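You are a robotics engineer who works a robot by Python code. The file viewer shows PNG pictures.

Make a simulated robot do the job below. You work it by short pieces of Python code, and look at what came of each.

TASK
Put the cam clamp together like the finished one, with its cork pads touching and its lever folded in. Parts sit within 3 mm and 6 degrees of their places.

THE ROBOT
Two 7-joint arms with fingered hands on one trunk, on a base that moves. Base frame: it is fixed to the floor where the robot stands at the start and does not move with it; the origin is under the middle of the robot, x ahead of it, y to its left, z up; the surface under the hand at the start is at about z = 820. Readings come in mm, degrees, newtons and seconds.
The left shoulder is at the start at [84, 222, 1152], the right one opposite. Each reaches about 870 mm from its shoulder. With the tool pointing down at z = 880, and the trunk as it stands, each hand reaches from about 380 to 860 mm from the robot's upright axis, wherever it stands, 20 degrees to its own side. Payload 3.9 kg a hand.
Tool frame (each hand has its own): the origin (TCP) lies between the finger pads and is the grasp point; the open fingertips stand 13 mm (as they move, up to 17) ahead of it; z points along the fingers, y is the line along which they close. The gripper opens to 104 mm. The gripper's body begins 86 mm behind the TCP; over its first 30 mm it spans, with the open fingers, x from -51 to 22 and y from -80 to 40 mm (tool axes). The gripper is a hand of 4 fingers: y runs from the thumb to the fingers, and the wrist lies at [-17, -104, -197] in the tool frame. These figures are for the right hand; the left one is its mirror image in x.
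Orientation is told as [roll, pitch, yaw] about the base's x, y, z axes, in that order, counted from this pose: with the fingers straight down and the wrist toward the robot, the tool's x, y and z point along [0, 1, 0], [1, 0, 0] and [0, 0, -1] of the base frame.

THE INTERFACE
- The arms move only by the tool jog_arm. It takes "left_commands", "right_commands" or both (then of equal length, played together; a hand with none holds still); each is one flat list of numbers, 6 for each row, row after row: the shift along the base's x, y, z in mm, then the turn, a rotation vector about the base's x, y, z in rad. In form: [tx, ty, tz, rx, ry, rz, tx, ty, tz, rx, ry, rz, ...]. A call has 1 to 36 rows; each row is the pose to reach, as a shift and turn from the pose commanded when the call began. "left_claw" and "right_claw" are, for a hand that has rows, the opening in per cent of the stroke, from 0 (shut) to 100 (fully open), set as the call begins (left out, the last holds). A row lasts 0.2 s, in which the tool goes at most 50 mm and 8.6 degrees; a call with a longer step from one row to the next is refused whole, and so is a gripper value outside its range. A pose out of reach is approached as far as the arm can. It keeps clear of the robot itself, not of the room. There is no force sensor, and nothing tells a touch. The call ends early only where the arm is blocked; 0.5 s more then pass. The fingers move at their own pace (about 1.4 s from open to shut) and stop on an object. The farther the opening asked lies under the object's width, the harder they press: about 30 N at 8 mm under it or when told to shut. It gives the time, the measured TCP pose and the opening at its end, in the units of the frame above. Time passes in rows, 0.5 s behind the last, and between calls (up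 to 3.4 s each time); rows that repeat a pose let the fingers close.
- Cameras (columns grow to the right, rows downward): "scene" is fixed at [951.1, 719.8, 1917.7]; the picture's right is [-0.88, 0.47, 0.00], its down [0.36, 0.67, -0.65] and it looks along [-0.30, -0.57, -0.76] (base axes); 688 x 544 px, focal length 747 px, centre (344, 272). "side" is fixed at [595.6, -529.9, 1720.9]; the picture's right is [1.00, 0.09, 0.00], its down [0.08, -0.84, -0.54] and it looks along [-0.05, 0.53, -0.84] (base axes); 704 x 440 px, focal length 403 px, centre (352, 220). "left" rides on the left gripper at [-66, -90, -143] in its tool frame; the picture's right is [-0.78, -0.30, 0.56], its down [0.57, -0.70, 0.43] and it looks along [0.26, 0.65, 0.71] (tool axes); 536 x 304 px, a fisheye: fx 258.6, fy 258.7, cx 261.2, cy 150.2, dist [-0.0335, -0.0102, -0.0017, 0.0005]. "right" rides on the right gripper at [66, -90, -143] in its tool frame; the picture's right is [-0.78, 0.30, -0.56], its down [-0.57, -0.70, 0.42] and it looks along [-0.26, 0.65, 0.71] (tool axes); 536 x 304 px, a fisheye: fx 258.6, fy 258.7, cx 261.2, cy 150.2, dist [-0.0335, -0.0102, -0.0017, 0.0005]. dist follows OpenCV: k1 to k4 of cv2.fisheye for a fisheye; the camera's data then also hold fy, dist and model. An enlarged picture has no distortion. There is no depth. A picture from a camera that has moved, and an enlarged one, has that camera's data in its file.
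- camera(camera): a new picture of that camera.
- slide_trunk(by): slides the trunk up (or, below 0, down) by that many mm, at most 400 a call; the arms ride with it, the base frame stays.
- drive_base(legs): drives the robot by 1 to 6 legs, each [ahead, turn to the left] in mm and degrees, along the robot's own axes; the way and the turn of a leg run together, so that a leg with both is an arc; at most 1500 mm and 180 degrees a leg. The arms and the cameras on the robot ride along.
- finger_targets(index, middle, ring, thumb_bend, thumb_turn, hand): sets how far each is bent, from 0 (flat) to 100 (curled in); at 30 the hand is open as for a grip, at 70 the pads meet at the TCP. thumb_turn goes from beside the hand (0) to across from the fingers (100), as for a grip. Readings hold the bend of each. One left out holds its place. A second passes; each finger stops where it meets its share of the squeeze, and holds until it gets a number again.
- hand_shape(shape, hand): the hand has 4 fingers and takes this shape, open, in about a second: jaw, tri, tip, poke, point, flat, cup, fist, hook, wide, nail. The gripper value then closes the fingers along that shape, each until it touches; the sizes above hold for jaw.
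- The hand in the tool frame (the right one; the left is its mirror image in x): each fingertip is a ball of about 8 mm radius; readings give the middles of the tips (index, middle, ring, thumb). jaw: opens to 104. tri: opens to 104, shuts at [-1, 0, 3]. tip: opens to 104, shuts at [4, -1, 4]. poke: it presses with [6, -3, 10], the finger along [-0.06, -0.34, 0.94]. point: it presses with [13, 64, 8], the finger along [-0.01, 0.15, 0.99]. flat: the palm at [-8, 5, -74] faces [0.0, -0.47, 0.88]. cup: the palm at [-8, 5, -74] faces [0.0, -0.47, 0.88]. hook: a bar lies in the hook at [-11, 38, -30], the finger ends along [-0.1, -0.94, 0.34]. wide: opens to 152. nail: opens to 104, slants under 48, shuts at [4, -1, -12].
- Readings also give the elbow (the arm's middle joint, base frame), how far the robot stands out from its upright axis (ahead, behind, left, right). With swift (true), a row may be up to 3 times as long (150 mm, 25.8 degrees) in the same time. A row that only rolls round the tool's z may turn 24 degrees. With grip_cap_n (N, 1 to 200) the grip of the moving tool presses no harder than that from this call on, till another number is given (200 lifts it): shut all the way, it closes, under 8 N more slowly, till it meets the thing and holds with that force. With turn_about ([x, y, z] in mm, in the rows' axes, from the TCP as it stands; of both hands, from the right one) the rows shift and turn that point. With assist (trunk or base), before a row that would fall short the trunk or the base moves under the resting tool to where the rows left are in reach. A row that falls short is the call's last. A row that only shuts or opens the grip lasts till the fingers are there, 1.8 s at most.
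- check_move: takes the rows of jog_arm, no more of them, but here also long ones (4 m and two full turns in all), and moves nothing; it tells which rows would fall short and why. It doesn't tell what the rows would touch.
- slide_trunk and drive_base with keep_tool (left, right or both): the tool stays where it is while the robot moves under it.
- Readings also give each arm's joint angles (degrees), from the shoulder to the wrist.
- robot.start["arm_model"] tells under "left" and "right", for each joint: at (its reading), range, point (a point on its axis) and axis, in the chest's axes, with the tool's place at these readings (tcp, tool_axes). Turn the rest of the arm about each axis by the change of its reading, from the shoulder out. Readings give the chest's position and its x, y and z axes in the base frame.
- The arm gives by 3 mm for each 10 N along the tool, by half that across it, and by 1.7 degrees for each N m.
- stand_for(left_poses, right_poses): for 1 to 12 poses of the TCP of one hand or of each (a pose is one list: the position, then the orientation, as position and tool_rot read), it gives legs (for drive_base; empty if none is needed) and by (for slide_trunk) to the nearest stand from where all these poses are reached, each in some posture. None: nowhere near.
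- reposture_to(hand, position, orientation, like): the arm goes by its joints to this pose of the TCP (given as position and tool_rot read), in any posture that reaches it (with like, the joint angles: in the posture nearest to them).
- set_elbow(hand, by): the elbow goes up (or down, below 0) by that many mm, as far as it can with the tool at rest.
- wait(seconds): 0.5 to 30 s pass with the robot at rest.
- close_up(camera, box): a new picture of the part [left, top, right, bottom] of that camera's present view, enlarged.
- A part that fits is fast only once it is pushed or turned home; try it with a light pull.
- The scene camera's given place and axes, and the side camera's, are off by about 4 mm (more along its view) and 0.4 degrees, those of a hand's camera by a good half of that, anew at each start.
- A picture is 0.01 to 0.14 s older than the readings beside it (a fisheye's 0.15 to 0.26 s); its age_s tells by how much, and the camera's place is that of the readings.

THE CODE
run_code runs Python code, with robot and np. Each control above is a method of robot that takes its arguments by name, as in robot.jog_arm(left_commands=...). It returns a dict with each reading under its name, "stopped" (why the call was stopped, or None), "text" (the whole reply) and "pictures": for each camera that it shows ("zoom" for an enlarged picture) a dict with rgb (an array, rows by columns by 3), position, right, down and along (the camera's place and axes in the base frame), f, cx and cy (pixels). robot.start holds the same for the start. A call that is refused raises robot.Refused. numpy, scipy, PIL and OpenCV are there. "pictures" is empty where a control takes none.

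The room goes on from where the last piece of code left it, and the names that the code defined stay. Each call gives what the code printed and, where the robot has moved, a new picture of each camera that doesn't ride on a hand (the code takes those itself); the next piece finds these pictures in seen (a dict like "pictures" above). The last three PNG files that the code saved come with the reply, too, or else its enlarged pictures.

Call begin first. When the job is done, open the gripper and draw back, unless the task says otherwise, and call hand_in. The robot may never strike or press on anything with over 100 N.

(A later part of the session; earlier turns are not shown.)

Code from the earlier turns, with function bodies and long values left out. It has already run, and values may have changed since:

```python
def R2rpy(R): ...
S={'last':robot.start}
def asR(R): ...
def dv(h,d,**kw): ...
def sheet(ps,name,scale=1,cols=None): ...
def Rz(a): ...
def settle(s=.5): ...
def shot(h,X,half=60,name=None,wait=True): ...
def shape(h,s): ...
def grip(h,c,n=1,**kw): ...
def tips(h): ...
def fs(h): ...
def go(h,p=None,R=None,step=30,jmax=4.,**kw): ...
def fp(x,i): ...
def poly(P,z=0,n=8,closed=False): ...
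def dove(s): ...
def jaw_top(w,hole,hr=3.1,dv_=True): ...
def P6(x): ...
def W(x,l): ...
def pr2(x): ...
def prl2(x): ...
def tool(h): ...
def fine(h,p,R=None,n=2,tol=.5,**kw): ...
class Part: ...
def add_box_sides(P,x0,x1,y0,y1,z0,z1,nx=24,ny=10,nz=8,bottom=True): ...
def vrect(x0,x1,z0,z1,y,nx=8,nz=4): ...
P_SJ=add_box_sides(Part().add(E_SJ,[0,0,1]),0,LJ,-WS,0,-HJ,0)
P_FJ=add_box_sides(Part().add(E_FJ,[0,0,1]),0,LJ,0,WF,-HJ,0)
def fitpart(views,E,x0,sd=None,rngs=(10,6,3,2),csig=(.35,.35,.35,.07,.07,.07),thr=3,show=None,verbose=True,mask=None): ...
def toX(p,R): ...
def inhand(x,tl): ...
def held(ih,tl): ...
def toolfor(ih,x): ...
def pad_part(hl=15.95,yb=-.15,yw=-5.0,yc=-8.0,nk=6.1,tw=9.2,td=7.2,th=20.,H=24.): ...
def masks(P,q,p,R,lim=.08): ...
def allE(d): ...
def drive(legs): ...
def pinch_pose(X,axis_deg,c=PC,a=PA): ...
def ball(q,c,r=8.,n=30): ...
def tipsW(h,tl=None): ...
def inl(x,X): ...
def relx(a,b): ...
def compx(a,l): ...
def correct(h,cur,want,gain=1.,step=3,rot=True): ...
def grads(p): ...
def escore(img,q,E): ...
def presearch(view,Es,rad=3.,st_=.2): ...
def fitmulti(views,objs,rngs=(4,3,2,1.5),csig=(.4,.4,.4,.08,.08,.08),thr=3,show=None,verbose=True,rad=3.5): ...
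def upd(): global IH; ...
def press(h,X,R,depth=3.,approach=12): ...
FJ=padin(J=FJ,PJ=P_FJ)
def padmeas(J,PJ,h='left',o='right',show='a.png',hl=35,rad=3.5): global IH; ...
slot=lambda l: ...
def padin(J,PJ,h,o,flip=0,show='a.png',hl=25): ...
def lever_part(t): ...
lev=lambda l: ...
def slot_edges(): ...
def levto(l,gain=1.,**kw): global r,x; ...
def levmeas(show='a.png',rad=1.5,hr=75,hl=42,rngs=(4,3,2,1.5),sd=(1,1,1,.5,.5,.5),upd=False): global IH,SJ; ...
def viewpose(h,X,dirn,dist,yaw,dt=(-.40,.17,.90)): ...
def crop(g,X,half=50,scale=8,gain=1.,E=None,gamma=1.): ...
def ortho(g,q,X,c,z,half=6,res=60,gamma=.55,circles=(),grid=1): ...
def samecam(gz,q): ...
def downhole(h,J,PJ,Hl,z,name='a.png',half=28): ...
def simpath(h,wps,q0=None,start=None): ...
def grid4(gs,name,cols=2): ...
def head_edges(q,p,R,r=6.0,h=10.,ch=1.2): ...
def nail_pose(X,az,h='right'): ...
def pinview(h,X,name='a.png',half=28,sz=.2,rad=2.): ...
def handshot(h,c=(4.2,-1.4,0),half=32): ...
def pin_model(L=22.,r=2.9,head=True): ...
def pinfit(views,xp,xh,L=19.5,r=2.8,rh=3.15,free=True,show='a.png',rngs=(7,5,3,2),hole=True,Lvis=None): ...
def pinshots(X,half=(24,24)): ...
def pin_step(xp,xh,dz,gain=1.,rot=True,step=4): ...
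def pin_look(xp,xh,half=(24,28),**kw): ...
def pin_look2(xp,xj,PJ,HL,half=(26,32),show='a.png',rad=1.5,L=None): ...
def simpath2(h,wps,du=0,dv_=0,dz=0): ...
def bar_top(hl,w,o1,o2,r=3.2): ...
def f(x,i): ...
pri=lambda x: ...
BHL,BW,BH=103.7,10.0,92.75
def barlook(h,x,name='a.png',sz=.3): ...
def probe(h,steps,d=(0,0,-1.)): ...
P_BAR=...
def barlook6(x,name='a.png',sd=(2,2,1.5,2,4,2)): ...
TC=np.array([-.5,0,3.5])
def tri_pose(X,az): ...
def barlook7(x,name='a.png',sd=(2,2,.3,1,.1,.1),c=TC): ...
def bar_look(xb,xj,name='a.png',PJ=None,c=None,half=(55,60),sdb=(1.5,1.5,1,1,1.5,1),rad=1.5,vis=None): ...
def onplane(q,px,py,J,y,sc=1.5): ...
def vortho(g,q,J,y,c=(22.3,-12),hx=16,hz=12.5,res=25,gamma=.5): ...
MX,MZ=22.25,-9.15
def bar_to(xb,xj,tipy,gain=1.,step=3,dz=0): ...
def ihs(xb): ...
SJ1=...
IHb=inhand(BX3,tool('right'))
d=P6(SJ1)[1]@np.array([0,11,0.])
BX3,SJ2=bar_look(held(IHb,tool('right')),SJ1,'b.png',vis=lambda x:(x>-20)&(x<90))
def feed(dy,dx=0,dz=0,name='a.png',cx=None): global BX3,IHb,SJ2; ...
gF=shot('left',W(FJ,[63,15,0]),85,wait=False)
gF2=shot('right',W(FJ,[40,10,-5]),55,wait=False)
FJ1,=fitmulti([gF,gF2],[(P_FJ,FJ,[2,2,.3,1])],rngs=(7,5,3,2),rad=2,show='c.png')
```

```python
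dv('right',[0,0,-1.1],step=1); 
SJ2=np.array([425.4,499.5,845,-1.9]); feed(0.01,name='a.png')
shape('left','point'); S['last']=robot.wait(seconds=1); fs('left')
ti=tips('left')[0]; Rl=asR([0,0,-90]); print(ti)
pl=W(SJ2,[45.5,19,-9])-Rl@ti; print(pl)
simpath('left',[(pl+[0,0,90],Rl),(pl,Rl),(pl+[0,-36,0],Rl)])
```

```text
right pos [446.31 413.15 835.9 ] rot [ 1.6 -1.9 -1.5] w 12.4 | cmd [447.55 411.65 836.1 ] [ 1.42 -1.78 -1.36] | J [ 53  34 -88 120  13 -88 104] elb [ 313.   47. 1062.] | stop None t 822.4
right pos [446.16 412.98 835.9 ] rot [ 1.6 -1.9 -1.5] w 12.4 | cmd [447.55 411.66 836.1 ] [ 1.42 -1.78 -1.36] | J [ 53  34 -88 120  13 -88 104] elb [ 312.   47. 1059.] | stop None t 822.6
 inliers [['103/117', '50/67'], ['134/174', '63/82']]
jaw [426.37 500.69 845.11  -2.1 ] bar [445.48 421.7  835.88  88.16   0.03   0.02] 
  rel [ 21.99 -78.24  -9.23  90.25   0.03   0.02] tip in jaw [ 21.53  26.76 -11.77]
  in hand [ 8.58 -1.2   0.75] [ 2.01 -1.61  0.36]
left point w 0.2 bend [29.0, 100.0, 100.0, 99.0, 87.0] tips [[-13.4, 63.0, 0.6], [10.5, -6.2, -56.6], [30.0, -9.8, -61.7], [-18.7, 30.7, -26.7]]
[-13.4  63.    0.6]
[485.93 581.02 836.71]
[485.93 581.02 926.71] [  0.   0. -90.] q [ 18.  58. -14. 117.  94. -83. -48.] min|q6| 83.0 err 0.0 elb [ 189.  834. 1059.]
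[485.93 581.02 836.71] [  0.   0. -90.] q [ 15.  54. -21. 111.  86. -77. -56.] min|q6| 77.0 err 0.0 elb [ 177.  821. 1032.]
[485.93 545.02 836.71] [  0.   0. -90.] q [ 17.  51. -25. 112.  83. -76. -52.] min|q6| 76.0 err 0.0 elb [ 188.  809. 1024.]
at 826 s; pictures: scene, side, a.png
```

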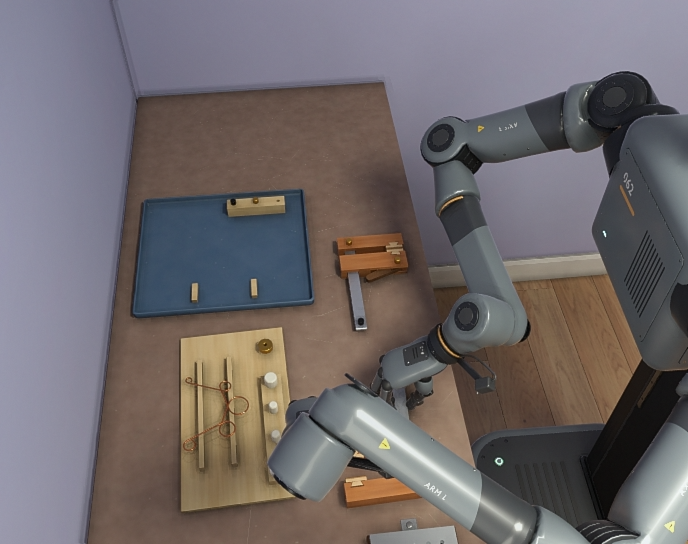

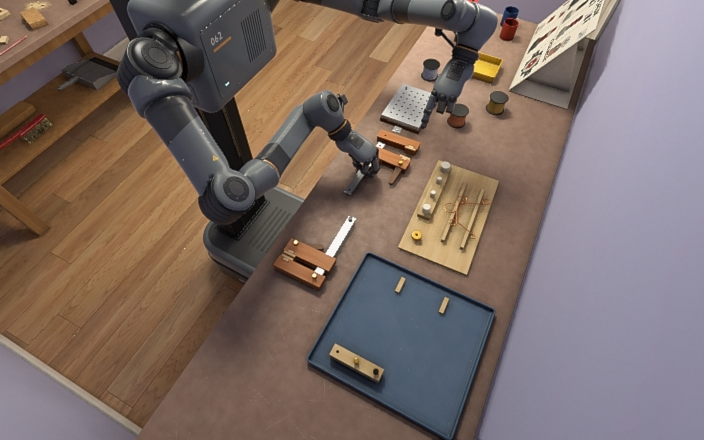

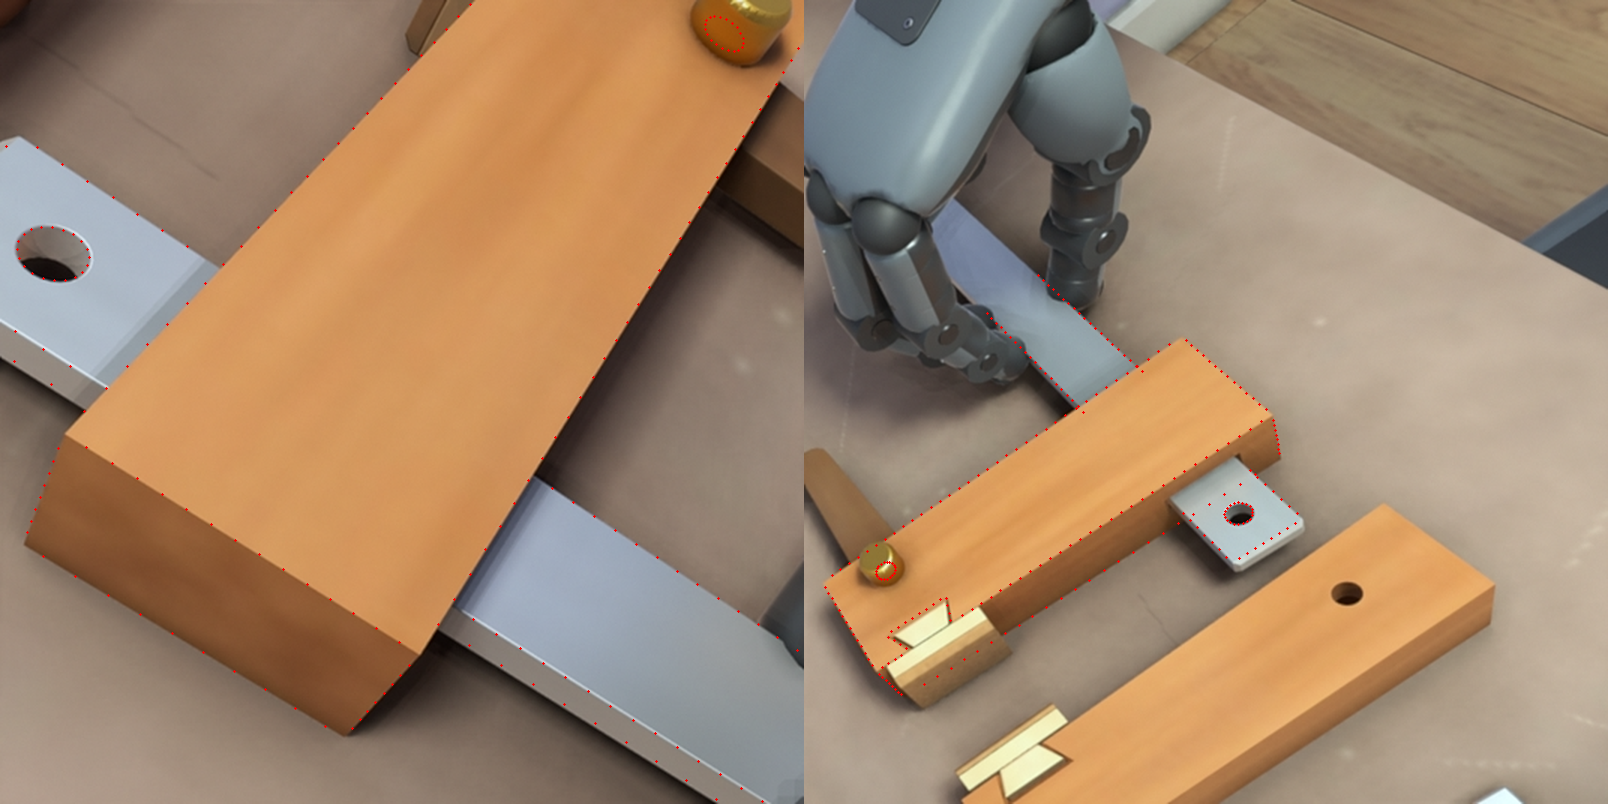

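```python
pl=W(SJ2,[45.5,18,-9])-Rl@ti
go('left',pl+[0,0,75],Rl,step=20); fine('left',pl+[0,0,28],Rl,step=10)
a=shot('right',W(SJ2,[45,15,5]),50); dv('left',[0,0,-28],step=4); b=shot('right',W(SJ2,[45,15,0]),50); c=shot('left',W(SJ2,[45,5,-5]),50,wait=False)
print(inl(SJ2,tipsW('left')[0])); sheet([a,b,c],'a.png',1,3)
```

```text
left pos [484.65 582.14 910.9 ] rot [  0.2   0.1 -90. ] w 0.2 | cmd [485.89 580.02 911.71] [  0.   0. -90.] | J [ 17  58 -15 116  92 -82 -50] elb [ 190.  831. 1055.] | stop None t 828.1
left at [486.54 579.9  864.37] [  0.1    0.1  -90.09] want [485.89 580.02 864.71]
left pos [486.41 579.95 837.4 ] rot [  0.1   0.  -90.2] w 0.2 | cmd [487.62 579.97 837.09] [  0.   0. -90.] | J [ 15  54 -22 111  86 -77 -56] elb [ 176.  819. 1032.] | stop None t 832.2
[45.05 18.41 -9.17]
at 833 s; pictures: scene, side, a.png
```

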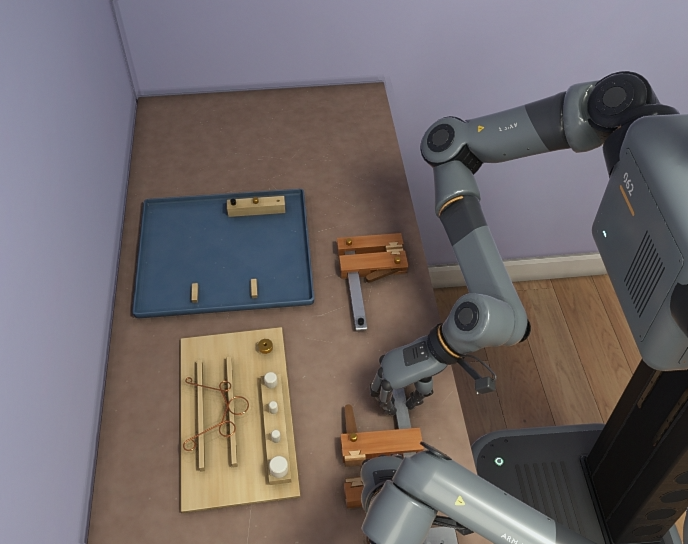

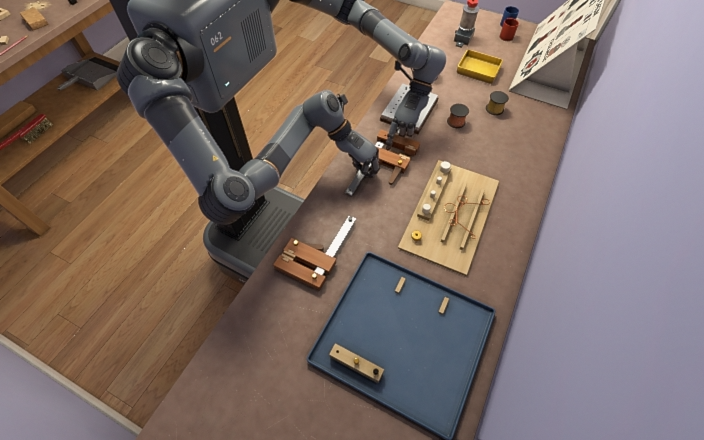

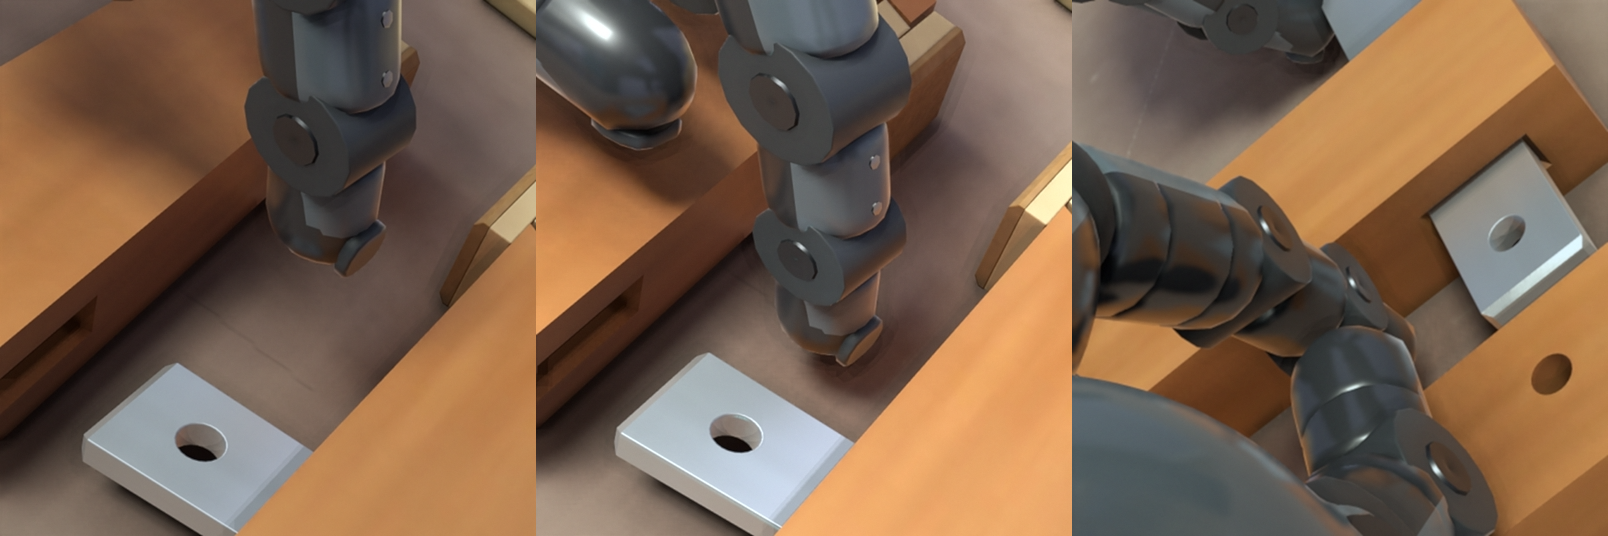

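```python
def rlook(xj,xb,name='a.png',c=None,half=62,rad=6):
    g=shot('right',W(xj,[35,-5,-5]) if c is None else c,half); S['vv']=[g]
    xj,=fitmulti([g],[(P_SJ,xj,[3,3,.2,1.5])],rngs=(7,5,3,2),rad=rad,thr=2,csig=(.05,.05,.05,.01,.01,.01),verbose=False)
    yb=relx(xj,xb)[1]; lo,hi=-37.75-yb-3,-yb+8; PB=Part()
    for E,n in P_BAR.L: PB.add(E[(E[:,0]>12)&((E[:,0]<lo)|(E[:,0]>hi))],*n)
    xj,xb=fitmulti([g],[(P_SJ,xj,[2,2,.2,1]),(PB,xb,[1,1,.3,1,.3,.3])],rngs=(7,5,3,2),rad=1.5,thr=2,csig=(.05,.05,.05,.01,.01,.01),show=name)
    print('jaw',xj,'bar',xb,'rel',relx(xj,xb),'tip',inl(xj,W(xb,[105,0,-3]))); return xj,xb
dv('left',P6(SJ2)[1]@np.array([-2,-20,0]),step=2); settle(); fs('left'); ft=inl(SJ2,tipsW('left')[0]); print(ft)
SJ3,BX4=rlook(compx(SJ2,[0,ft[1]-10.5,0,0,0,0])[:4],BX3)
```

```text
left pos [483.83 561.48 837.2 ] rot [  0.1   0.1 -90.2] w 0.2 | cmd [484.89 560.06 837.09] [  0.   0. -90.] | J [ 16  52 -23 112  84 -76 -54] elb [ 179.  814. 1028.] | stop None t 835.3
left point w 96.2 bend [30.0, 100.0, 100.0, 99.0, 87.0] tips [[-13.0, 61.0, 0.4], [10.5, -6.2, -56.6], [30.0, -9.8, -61.7], [-18.7, 30.7, -26.7]]
[43.93  0.42 -8.4 ]
 inliers [['89/116', '44/61']]
jaw [424.6  490.82 844.63  -0.27] bar [444.95 422.03 835.83  88.54   0.29   0.01] rel [ 20.67 -68.69  -8.81  88.81   0.29   0.01] tip [ 22.84  36.29 -11.83]
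at 836 s; pictures: scene, side, a.png
```

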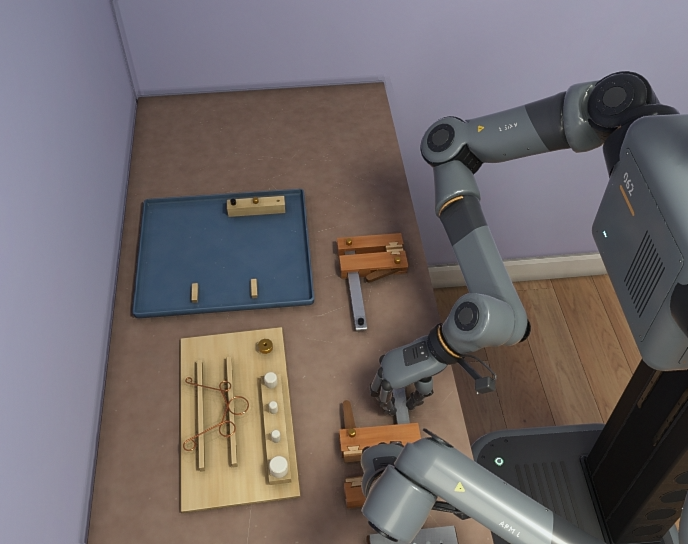

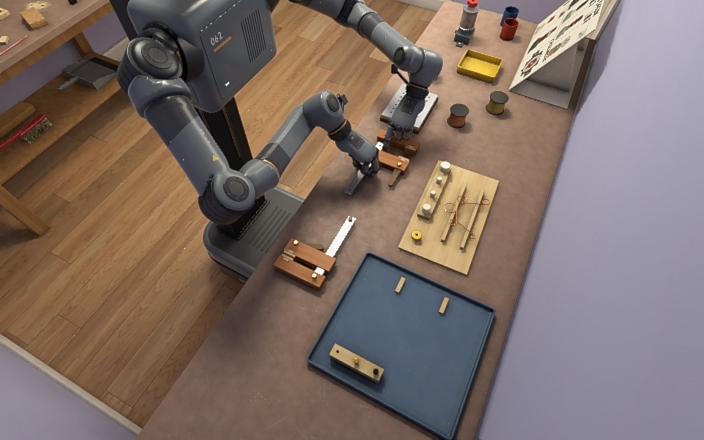

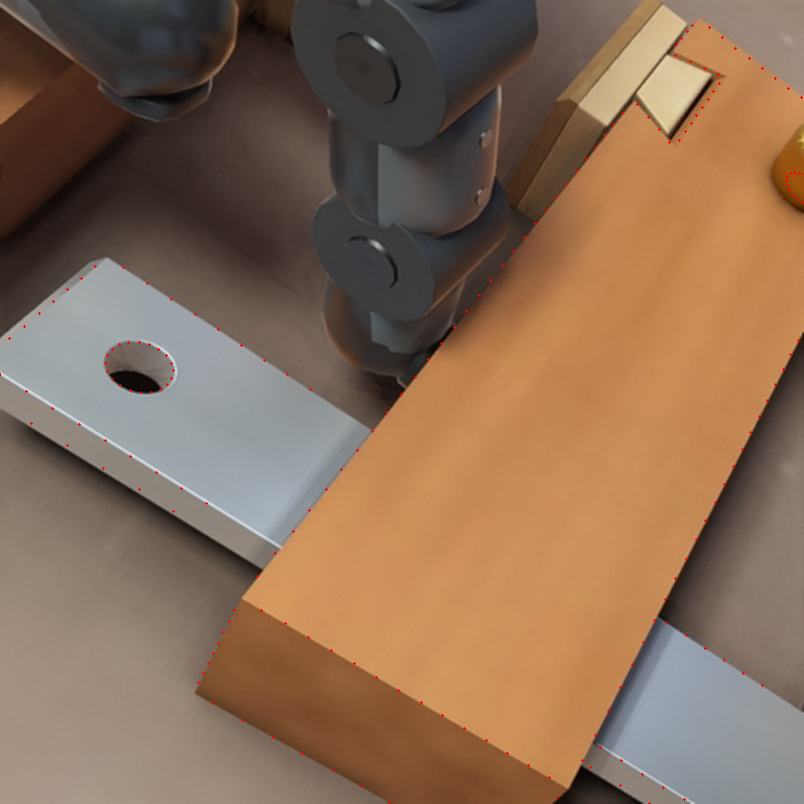

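```python
dv('left',P6(SJ2)[1]@np.array([0,-19,0]),step=2); settle(); fs('left'); fs('right'); ft=inl(SJ3,tipsW('left')[0]); print(ft)
SJ3,BX4=rlook(compx(SJ3,[0,ft[1]-10.5,0,0,0,0])[:4],BX4)
```

```text
left pos [484.11 541.82 837.1 ] rot [  0.1   0.1 -90.2] w 96.0 | cmd [484.19 541.07 837.09] [  0.   0. -90.] | J [ 17  51 -25 113  82 -76 -51] elb [ 189.  807. 1024.] | stop None t 838.8
left point w 0.0 bend [28.0, 100.0, 100.0, 99.0, 87.0] tips [[-12.9, 63.7, 1.3], [10.5, -6.2, -56.6], [30.0, -9.8, -61.7], [-18.7, 30.7, -26.7]]
right tri w 12.1 bend [65.0, 65.0, 100.0, 64.0, 100.0] tips [[8.1, 13.0, 5.4], [-10.9, 13.7, 4.3], [-30.0, -4.6, -63.8], [-0.3, -17.7, 3.4]]
[ 44.86 -12.3   -9.38]
 inliers [['97/123', '20/25']]
jaw [423.7  470.92 844.78  -0.09] bar [444.99 422.03 835.8   89.68   0.44   0.11] rel [ 21.37 -48.86  -8.98  89.77   0.44   0.11] tip [ 21.77  56.14 -12.18]
at 840 s; pictures: scene, side, a.png
```

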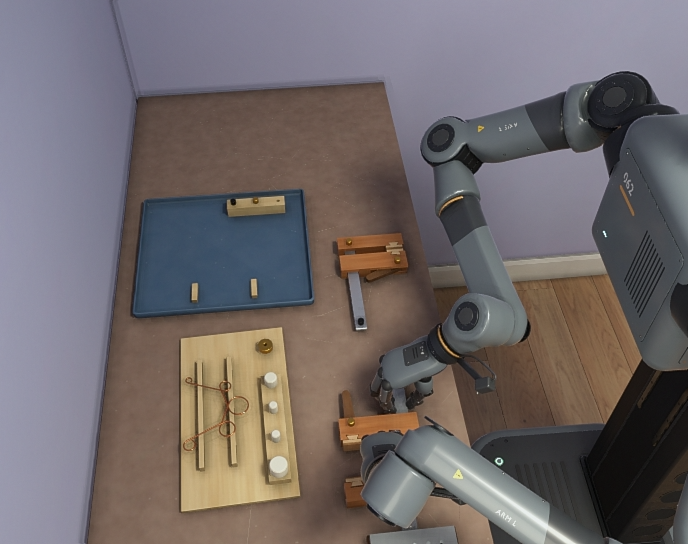

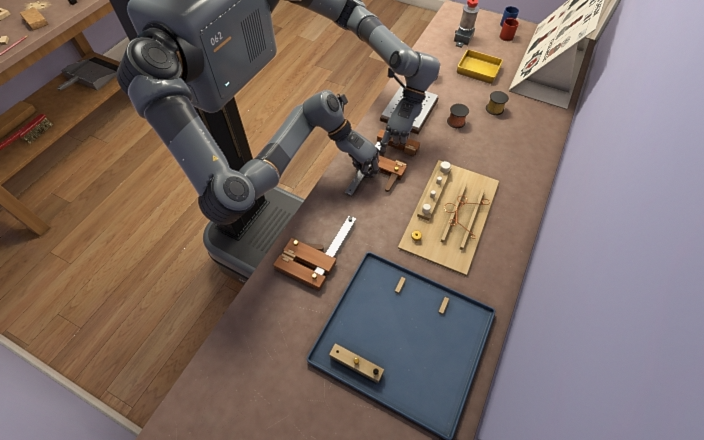

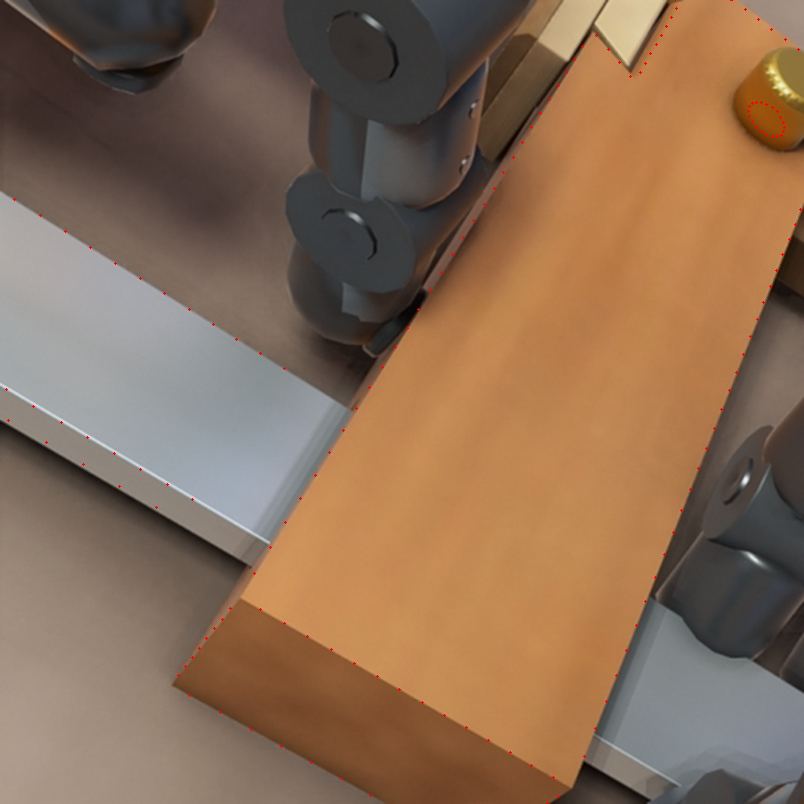

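```python
dv('left',[0,6,0],step=3,quiet=True); dv('left',[0,0,40],step=8,quiet=True); go('left',(485,556,930),Rl,step=15)
shape('left','tri'); grip('left',46,n=5,grip_cap_n=12); fs('left')
def tri_poseL(X,az):
    d=np.array([0,44,.95]); d/=np.linalg.norm(d); z=np.array([0,0,1.]); z=z-d*(z@d); z/=np.linalg.norm(z); Mt=np.c_[d,z,np.cross(d,z)]
    dw=np.array([np.cos(np.radians(az)),np.sin(np.radians(az)),0]); zw=np.array([0,0,-1.]); R=np.c_[dw,zw,np.cross(dw,zw)]@Mt.T
    return np.array(X)-R@(TC*[-1,1,1]),R
def fjlook(xf_,name='a.png',sd=(2,2,.3,1),rad=2):
    settle(); vv=[shot('right',W(xf_,[35,5,-5]),55,wait=False),shot('left',W(xf_,[40,10,-5]),55,wait=False)]; S['vv']=vv
    x,=fitmulti(vv,[(P_FJ,xf_,sd)],rngs=(7,5,3,2),rad=rad,thr=2,show=name); print('FJ',x); return x
FJ1=fjlook(FJ1)
pg,Rg=tri_poseL(W(FJ1,[57,15.05,-10]),FJ1[3]-90); print(pg,R2rpy(Rg))
fine('left',pg+[0,0,28],Rg,step=10); FJ1=fjlook(FJ1,'b.png'); print([inl(FJ1,t).round(1) for t in tipsW('left')[[0,1,3]]])
```

```text
left pos [483.55 556.62 929.  ] rot [  0.1   0.1 -90.2] w 95.8 | cmd [485. 556. 930.] [  0.   0. -90.] | J [ 20  56 -16 119  91 -83 -45] elb [ 196.  826. 1054.] | stop None t 843.2
left tri w 48.2 bend [52.0, 52.0, 95.0, 50.0, 100.0] tips [[-10.0, 32.2, 3.5], [11.0, 31.7, 2.5], [29.6, -7.5, -54.2], [0.3, -32.8, 2.9]]
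 inliers [['167/176'], ['121/137']]
FJ [426.32 537.87 844.88   2.3 ]
[482.17 555.25 838.38] [  0.    -1.24 -87.7 ]
left at [482.52 555.88 866.68] [ -0.01  -1.54 -87.71] want [482.17 555.25 866.38]
 inliers [['153/176'], ['96/113']]
FJ [425.98 537.87 844.68   2.32]
[array([ 47. , -16.4,  19.5]), array([ 68. , -15.9,  20.4]), array([57.3, 48.5, 18.4])]
at 849 s; pictures: scene, side, a.png, b.png
```

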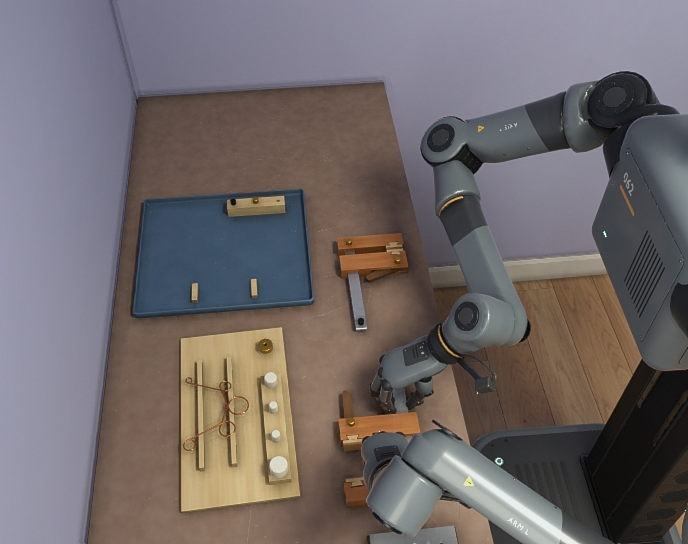

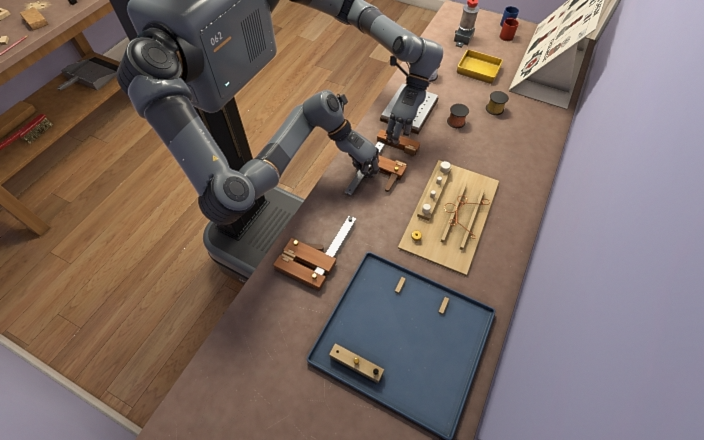

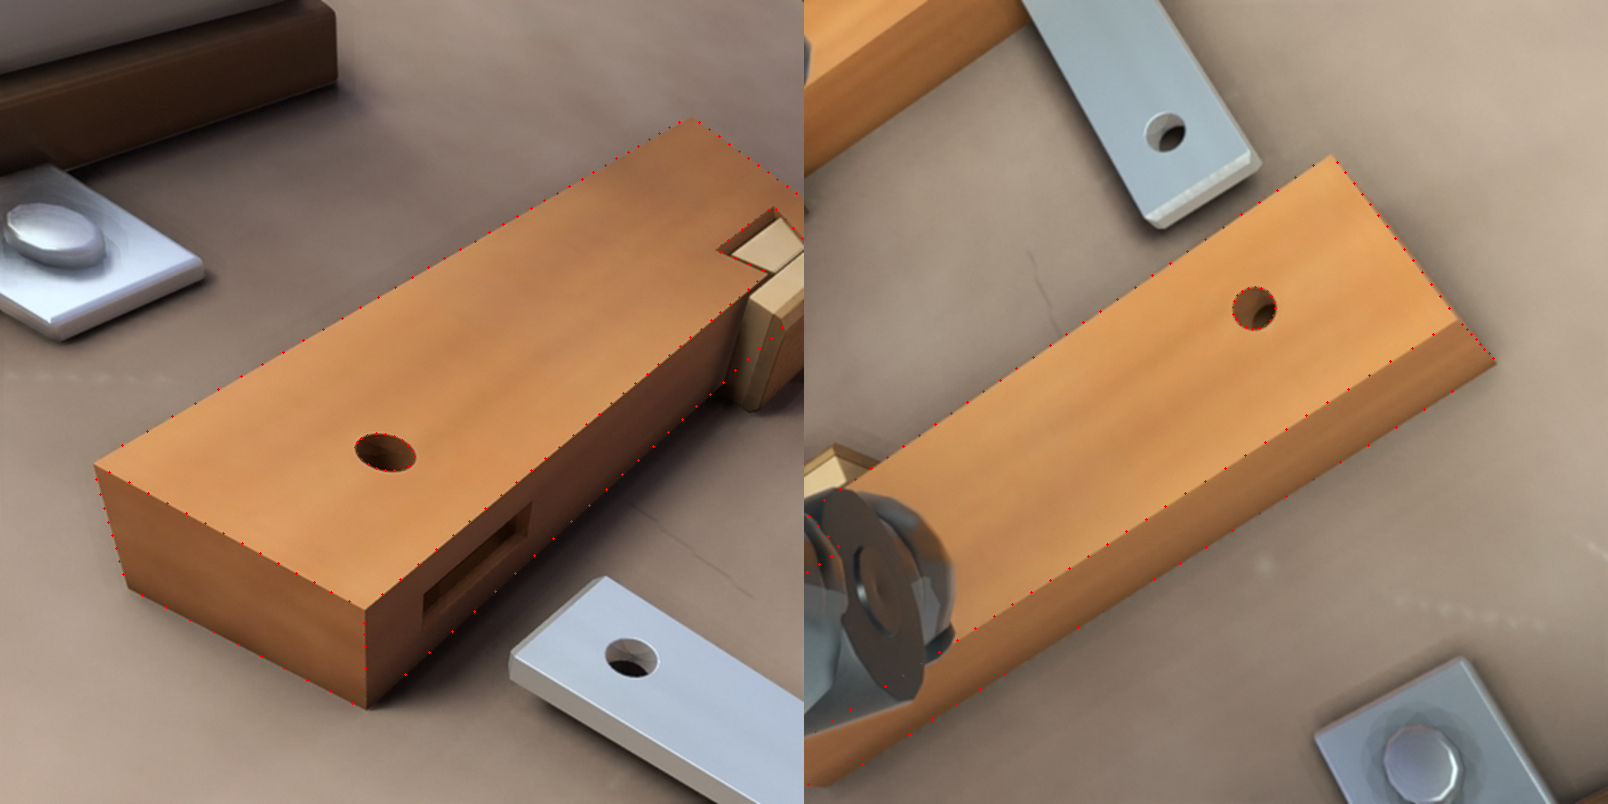

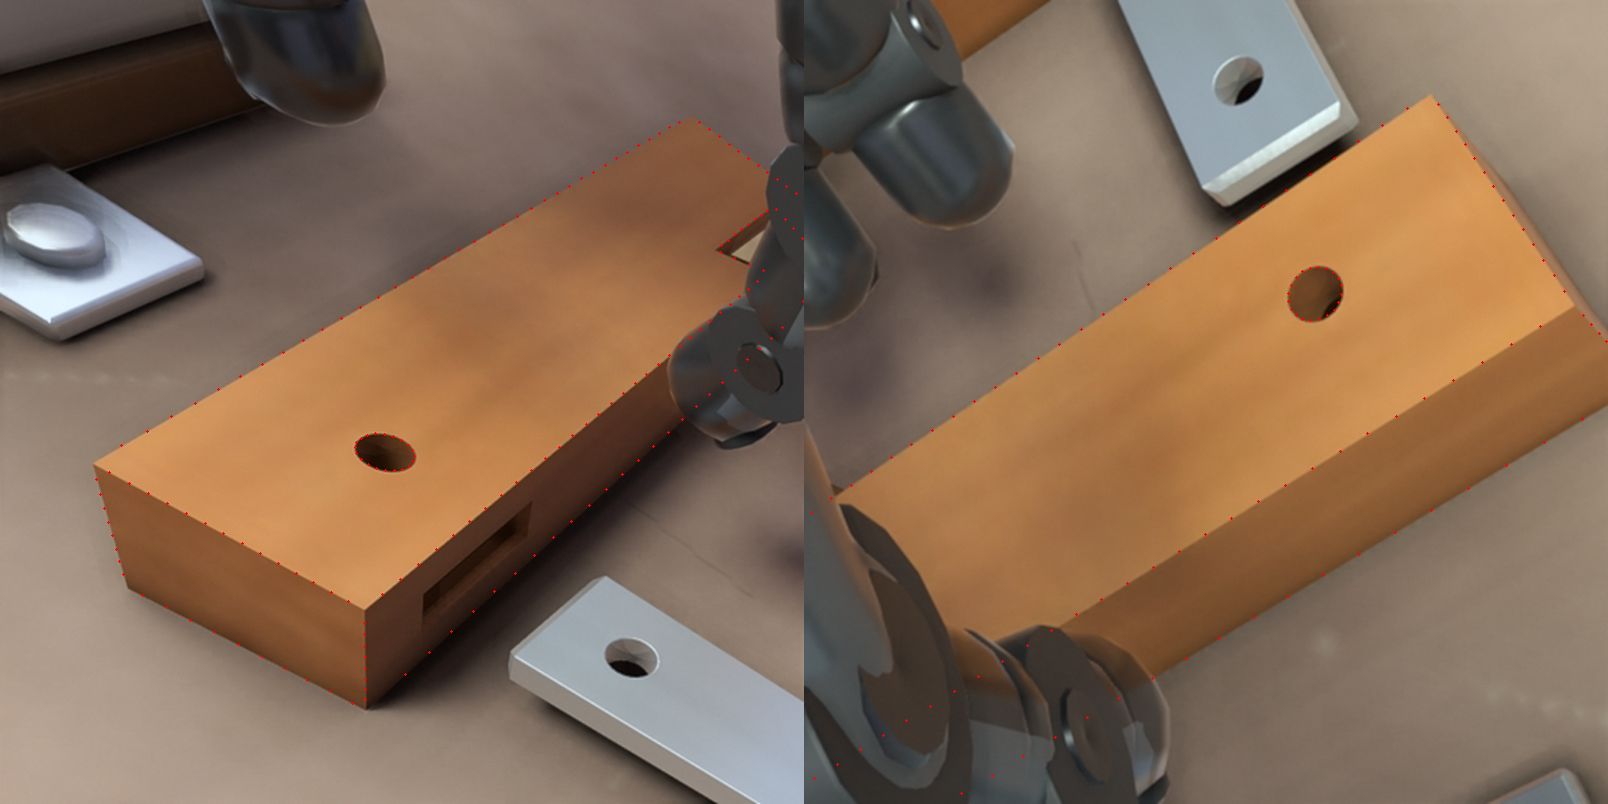

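```python
dv('left',[0,-.8,-29.5],step=5); grip('left',0,n=4,grip_cap_n=12); fs('left')
def fb_look(xf_,xb,name='a.png',rad=1.5,half=(50,50)):
    settle(); c=W(xf_,[28,-2,-6]); vv=[shot('right',c,half[0],wait=False),shot('left',c,half[1],wait=False)]; S['vv']=vv
    hi=-relx(xf_,xb)[1]-1; PB=Part()
    for E,n in P_BAR.L: PB.add(E[(E[:,0]>52)&(E[:,0]<hi)],*n)
    xf_,xb=fitmulti(vv,[(P_FJ,xf_,[2,2,.3,1.5,1,.5][:len(xf_)]),(PB,xb,[1,.7,.7,.7,.7,.5])],rngs=(7,5,3,2),rad=rad,thr=2,show=name)
    print('FJ',xf_,'bar',xb,'\n rel',relx(xf_,xb),'tip(top)',inl(xf_,W(xb,[105,0,0])),'bar hole',inl(xf_,W(xb,[BH,0,0]))); return xf_,xb
FJ2,BX5=fb_look(np.r_[FJ1,0,0],BX4,rad=3)
```

```text
left pos [481.95 553.15 838.7 ] rot [ -0.1  -1.5 -87.7] w 48.2 | cmd [483.79 553.88 837.28] [  0.    -1.24 -87.7 ] | J [ 14  52 -22 113  84 -74 -51] elb [ 172.  814. 1026.] | stop None t 850.6
left tri w 24.9 bend [61.0, 61.0, 100.0, 60.0, 100.0] tips [[-9.5, 19.2, 3.3], [11.0, 19.5, 3.7], [30.3, -7.8, -62.3], [-0.1, -21.5, 3.0]]
 inliers [['123/164', '43/61'], ['69/78', '42/56']]
FJ [426.53 537.54 844.71   2.71  -0.04  -0.03] bar [445.3  421.96 835.09  89.38   0.54  -0.19] 
 rel [  13.29 -116.33   -9.7    86.67    0.57   -0.23] tip(top) [ 19.38 -11.5   -9.28] bar hole [ 18.67 -23.73  -9.33]
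at 853 s; pictures: scene, side, a.png
```

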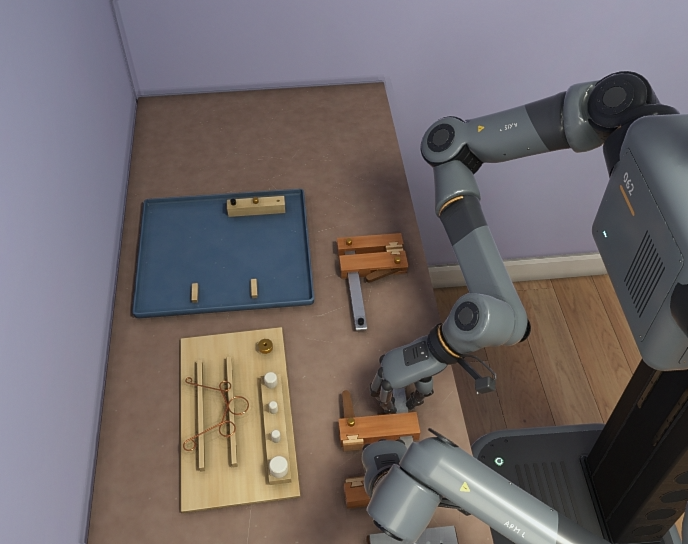

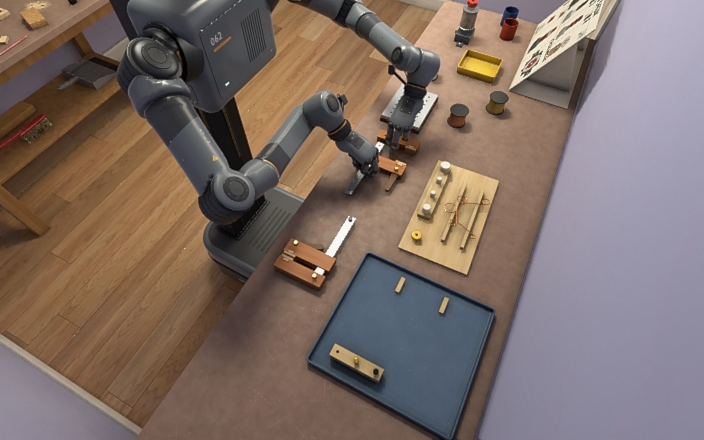

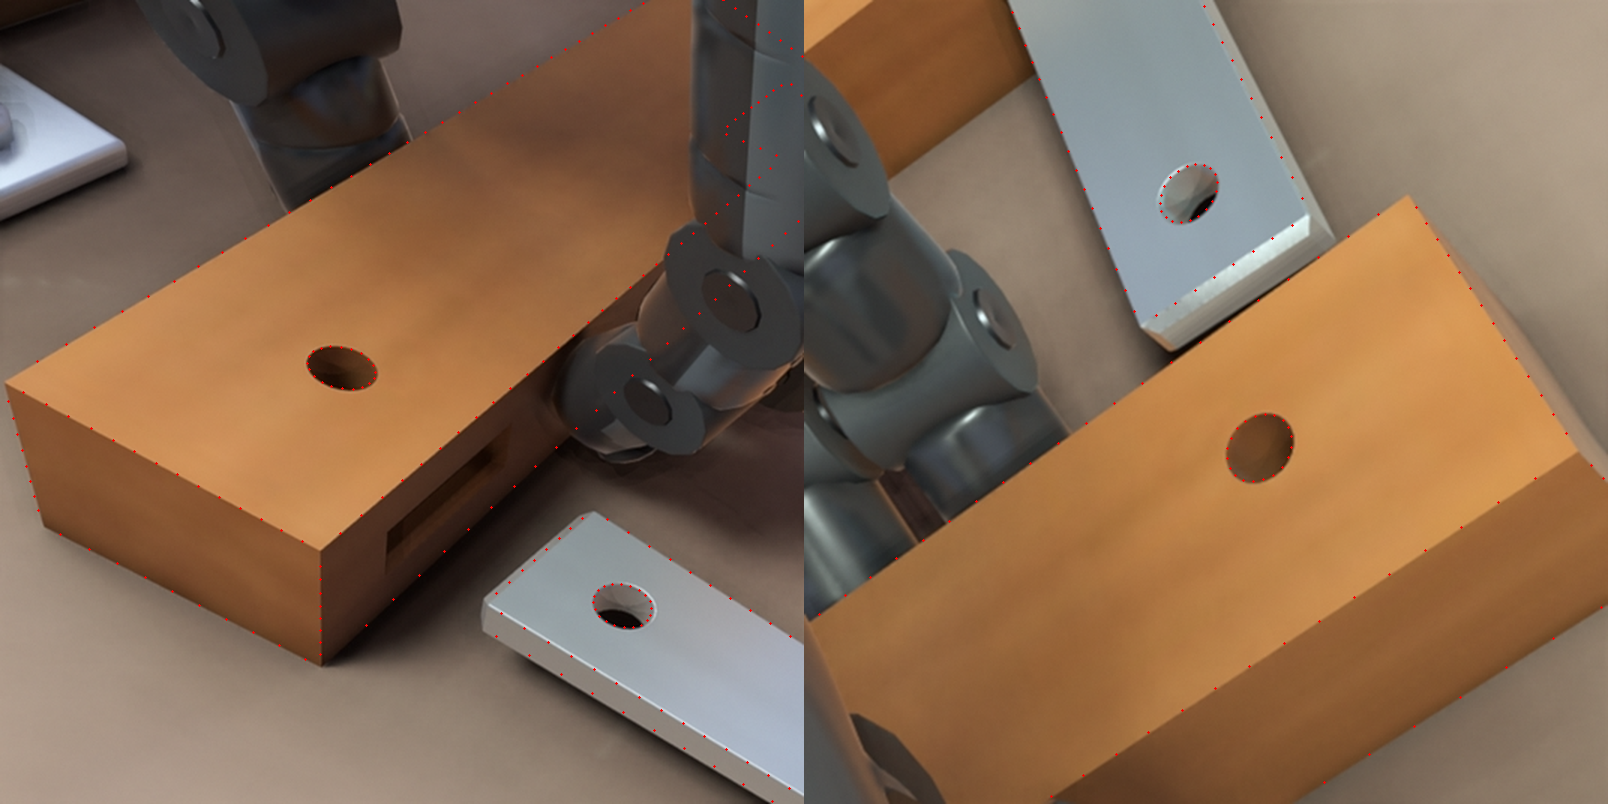

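```python
def fj_to(xf_,xb,tipy,gain=1.,step=2):
    yaw=xb[3]-90; tip=W(xb,[105,0,0]); o=tip-Rz(yaw)@np.array([22.15,tipy,0]); want=np.r_[o[:2],xf_[2],yaw,xf_[4:]]
    if gain!=1:
        r=relx(xf_,want); loc=np.array([22.15,0,0]); t=inl(xf_,W(want,loc)); t[0]=loc[0]+(t[0]-loc[0])*gain; yw=r[3]*gain
        want=np.r_[(W(xf_,t)-Rz(xf_[3]+yw)@loc)[:2],xf_[2],xf_[3]+yw,xf_[4:]]
    IH=inhand(xf_,tool('left')); correct('left',xf_,want,1.,step); settle(); x=held(IH,tool('left')); x[2]=xf_[2]; x[4:]=0; return x
xq=fj_to(FJ2,BX5,-4); FJ2,BX5=fb_look(xq,BX5,'a.png')
xq=fj_to(FJ2,BX5,-1.8,gain=.8); FJ2,BX5=fb_look(xq,BX5,'b.png')
```

```text
inliers [['113/147', '42/65'], ['65/74', '48/59']]
FJ [425.64 532.46 844.61  -0.74  -0.08  -0.04] bar [444.8  421.78 835.06  89.66   0.02  -0.1 ] 
 rel [  20.58 -110.41   -9.71   90.4     0.05   -0.17] tip(top) [19.84 -5.41 -9.39] bar hole [ 19.93 -17.66  -9.43]
 inliers [['105/141', '47/67'], ['66/76', '49/60']]
FJ [423.29 529.68 844.74  -0.87  -0.02  -0.01] bar [444.89 421.84 835.17  89.64  -0.14  -0.05] 
 rel [  23.23 -107.5    -9.6    90.5    -0.14   -0.07] tip(top) [22.3  -2.5  -9.47] bar hole [ 22.41 -14.75  -9.49]
at 858 s; pictures: scene, side, a.png, b.png
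```

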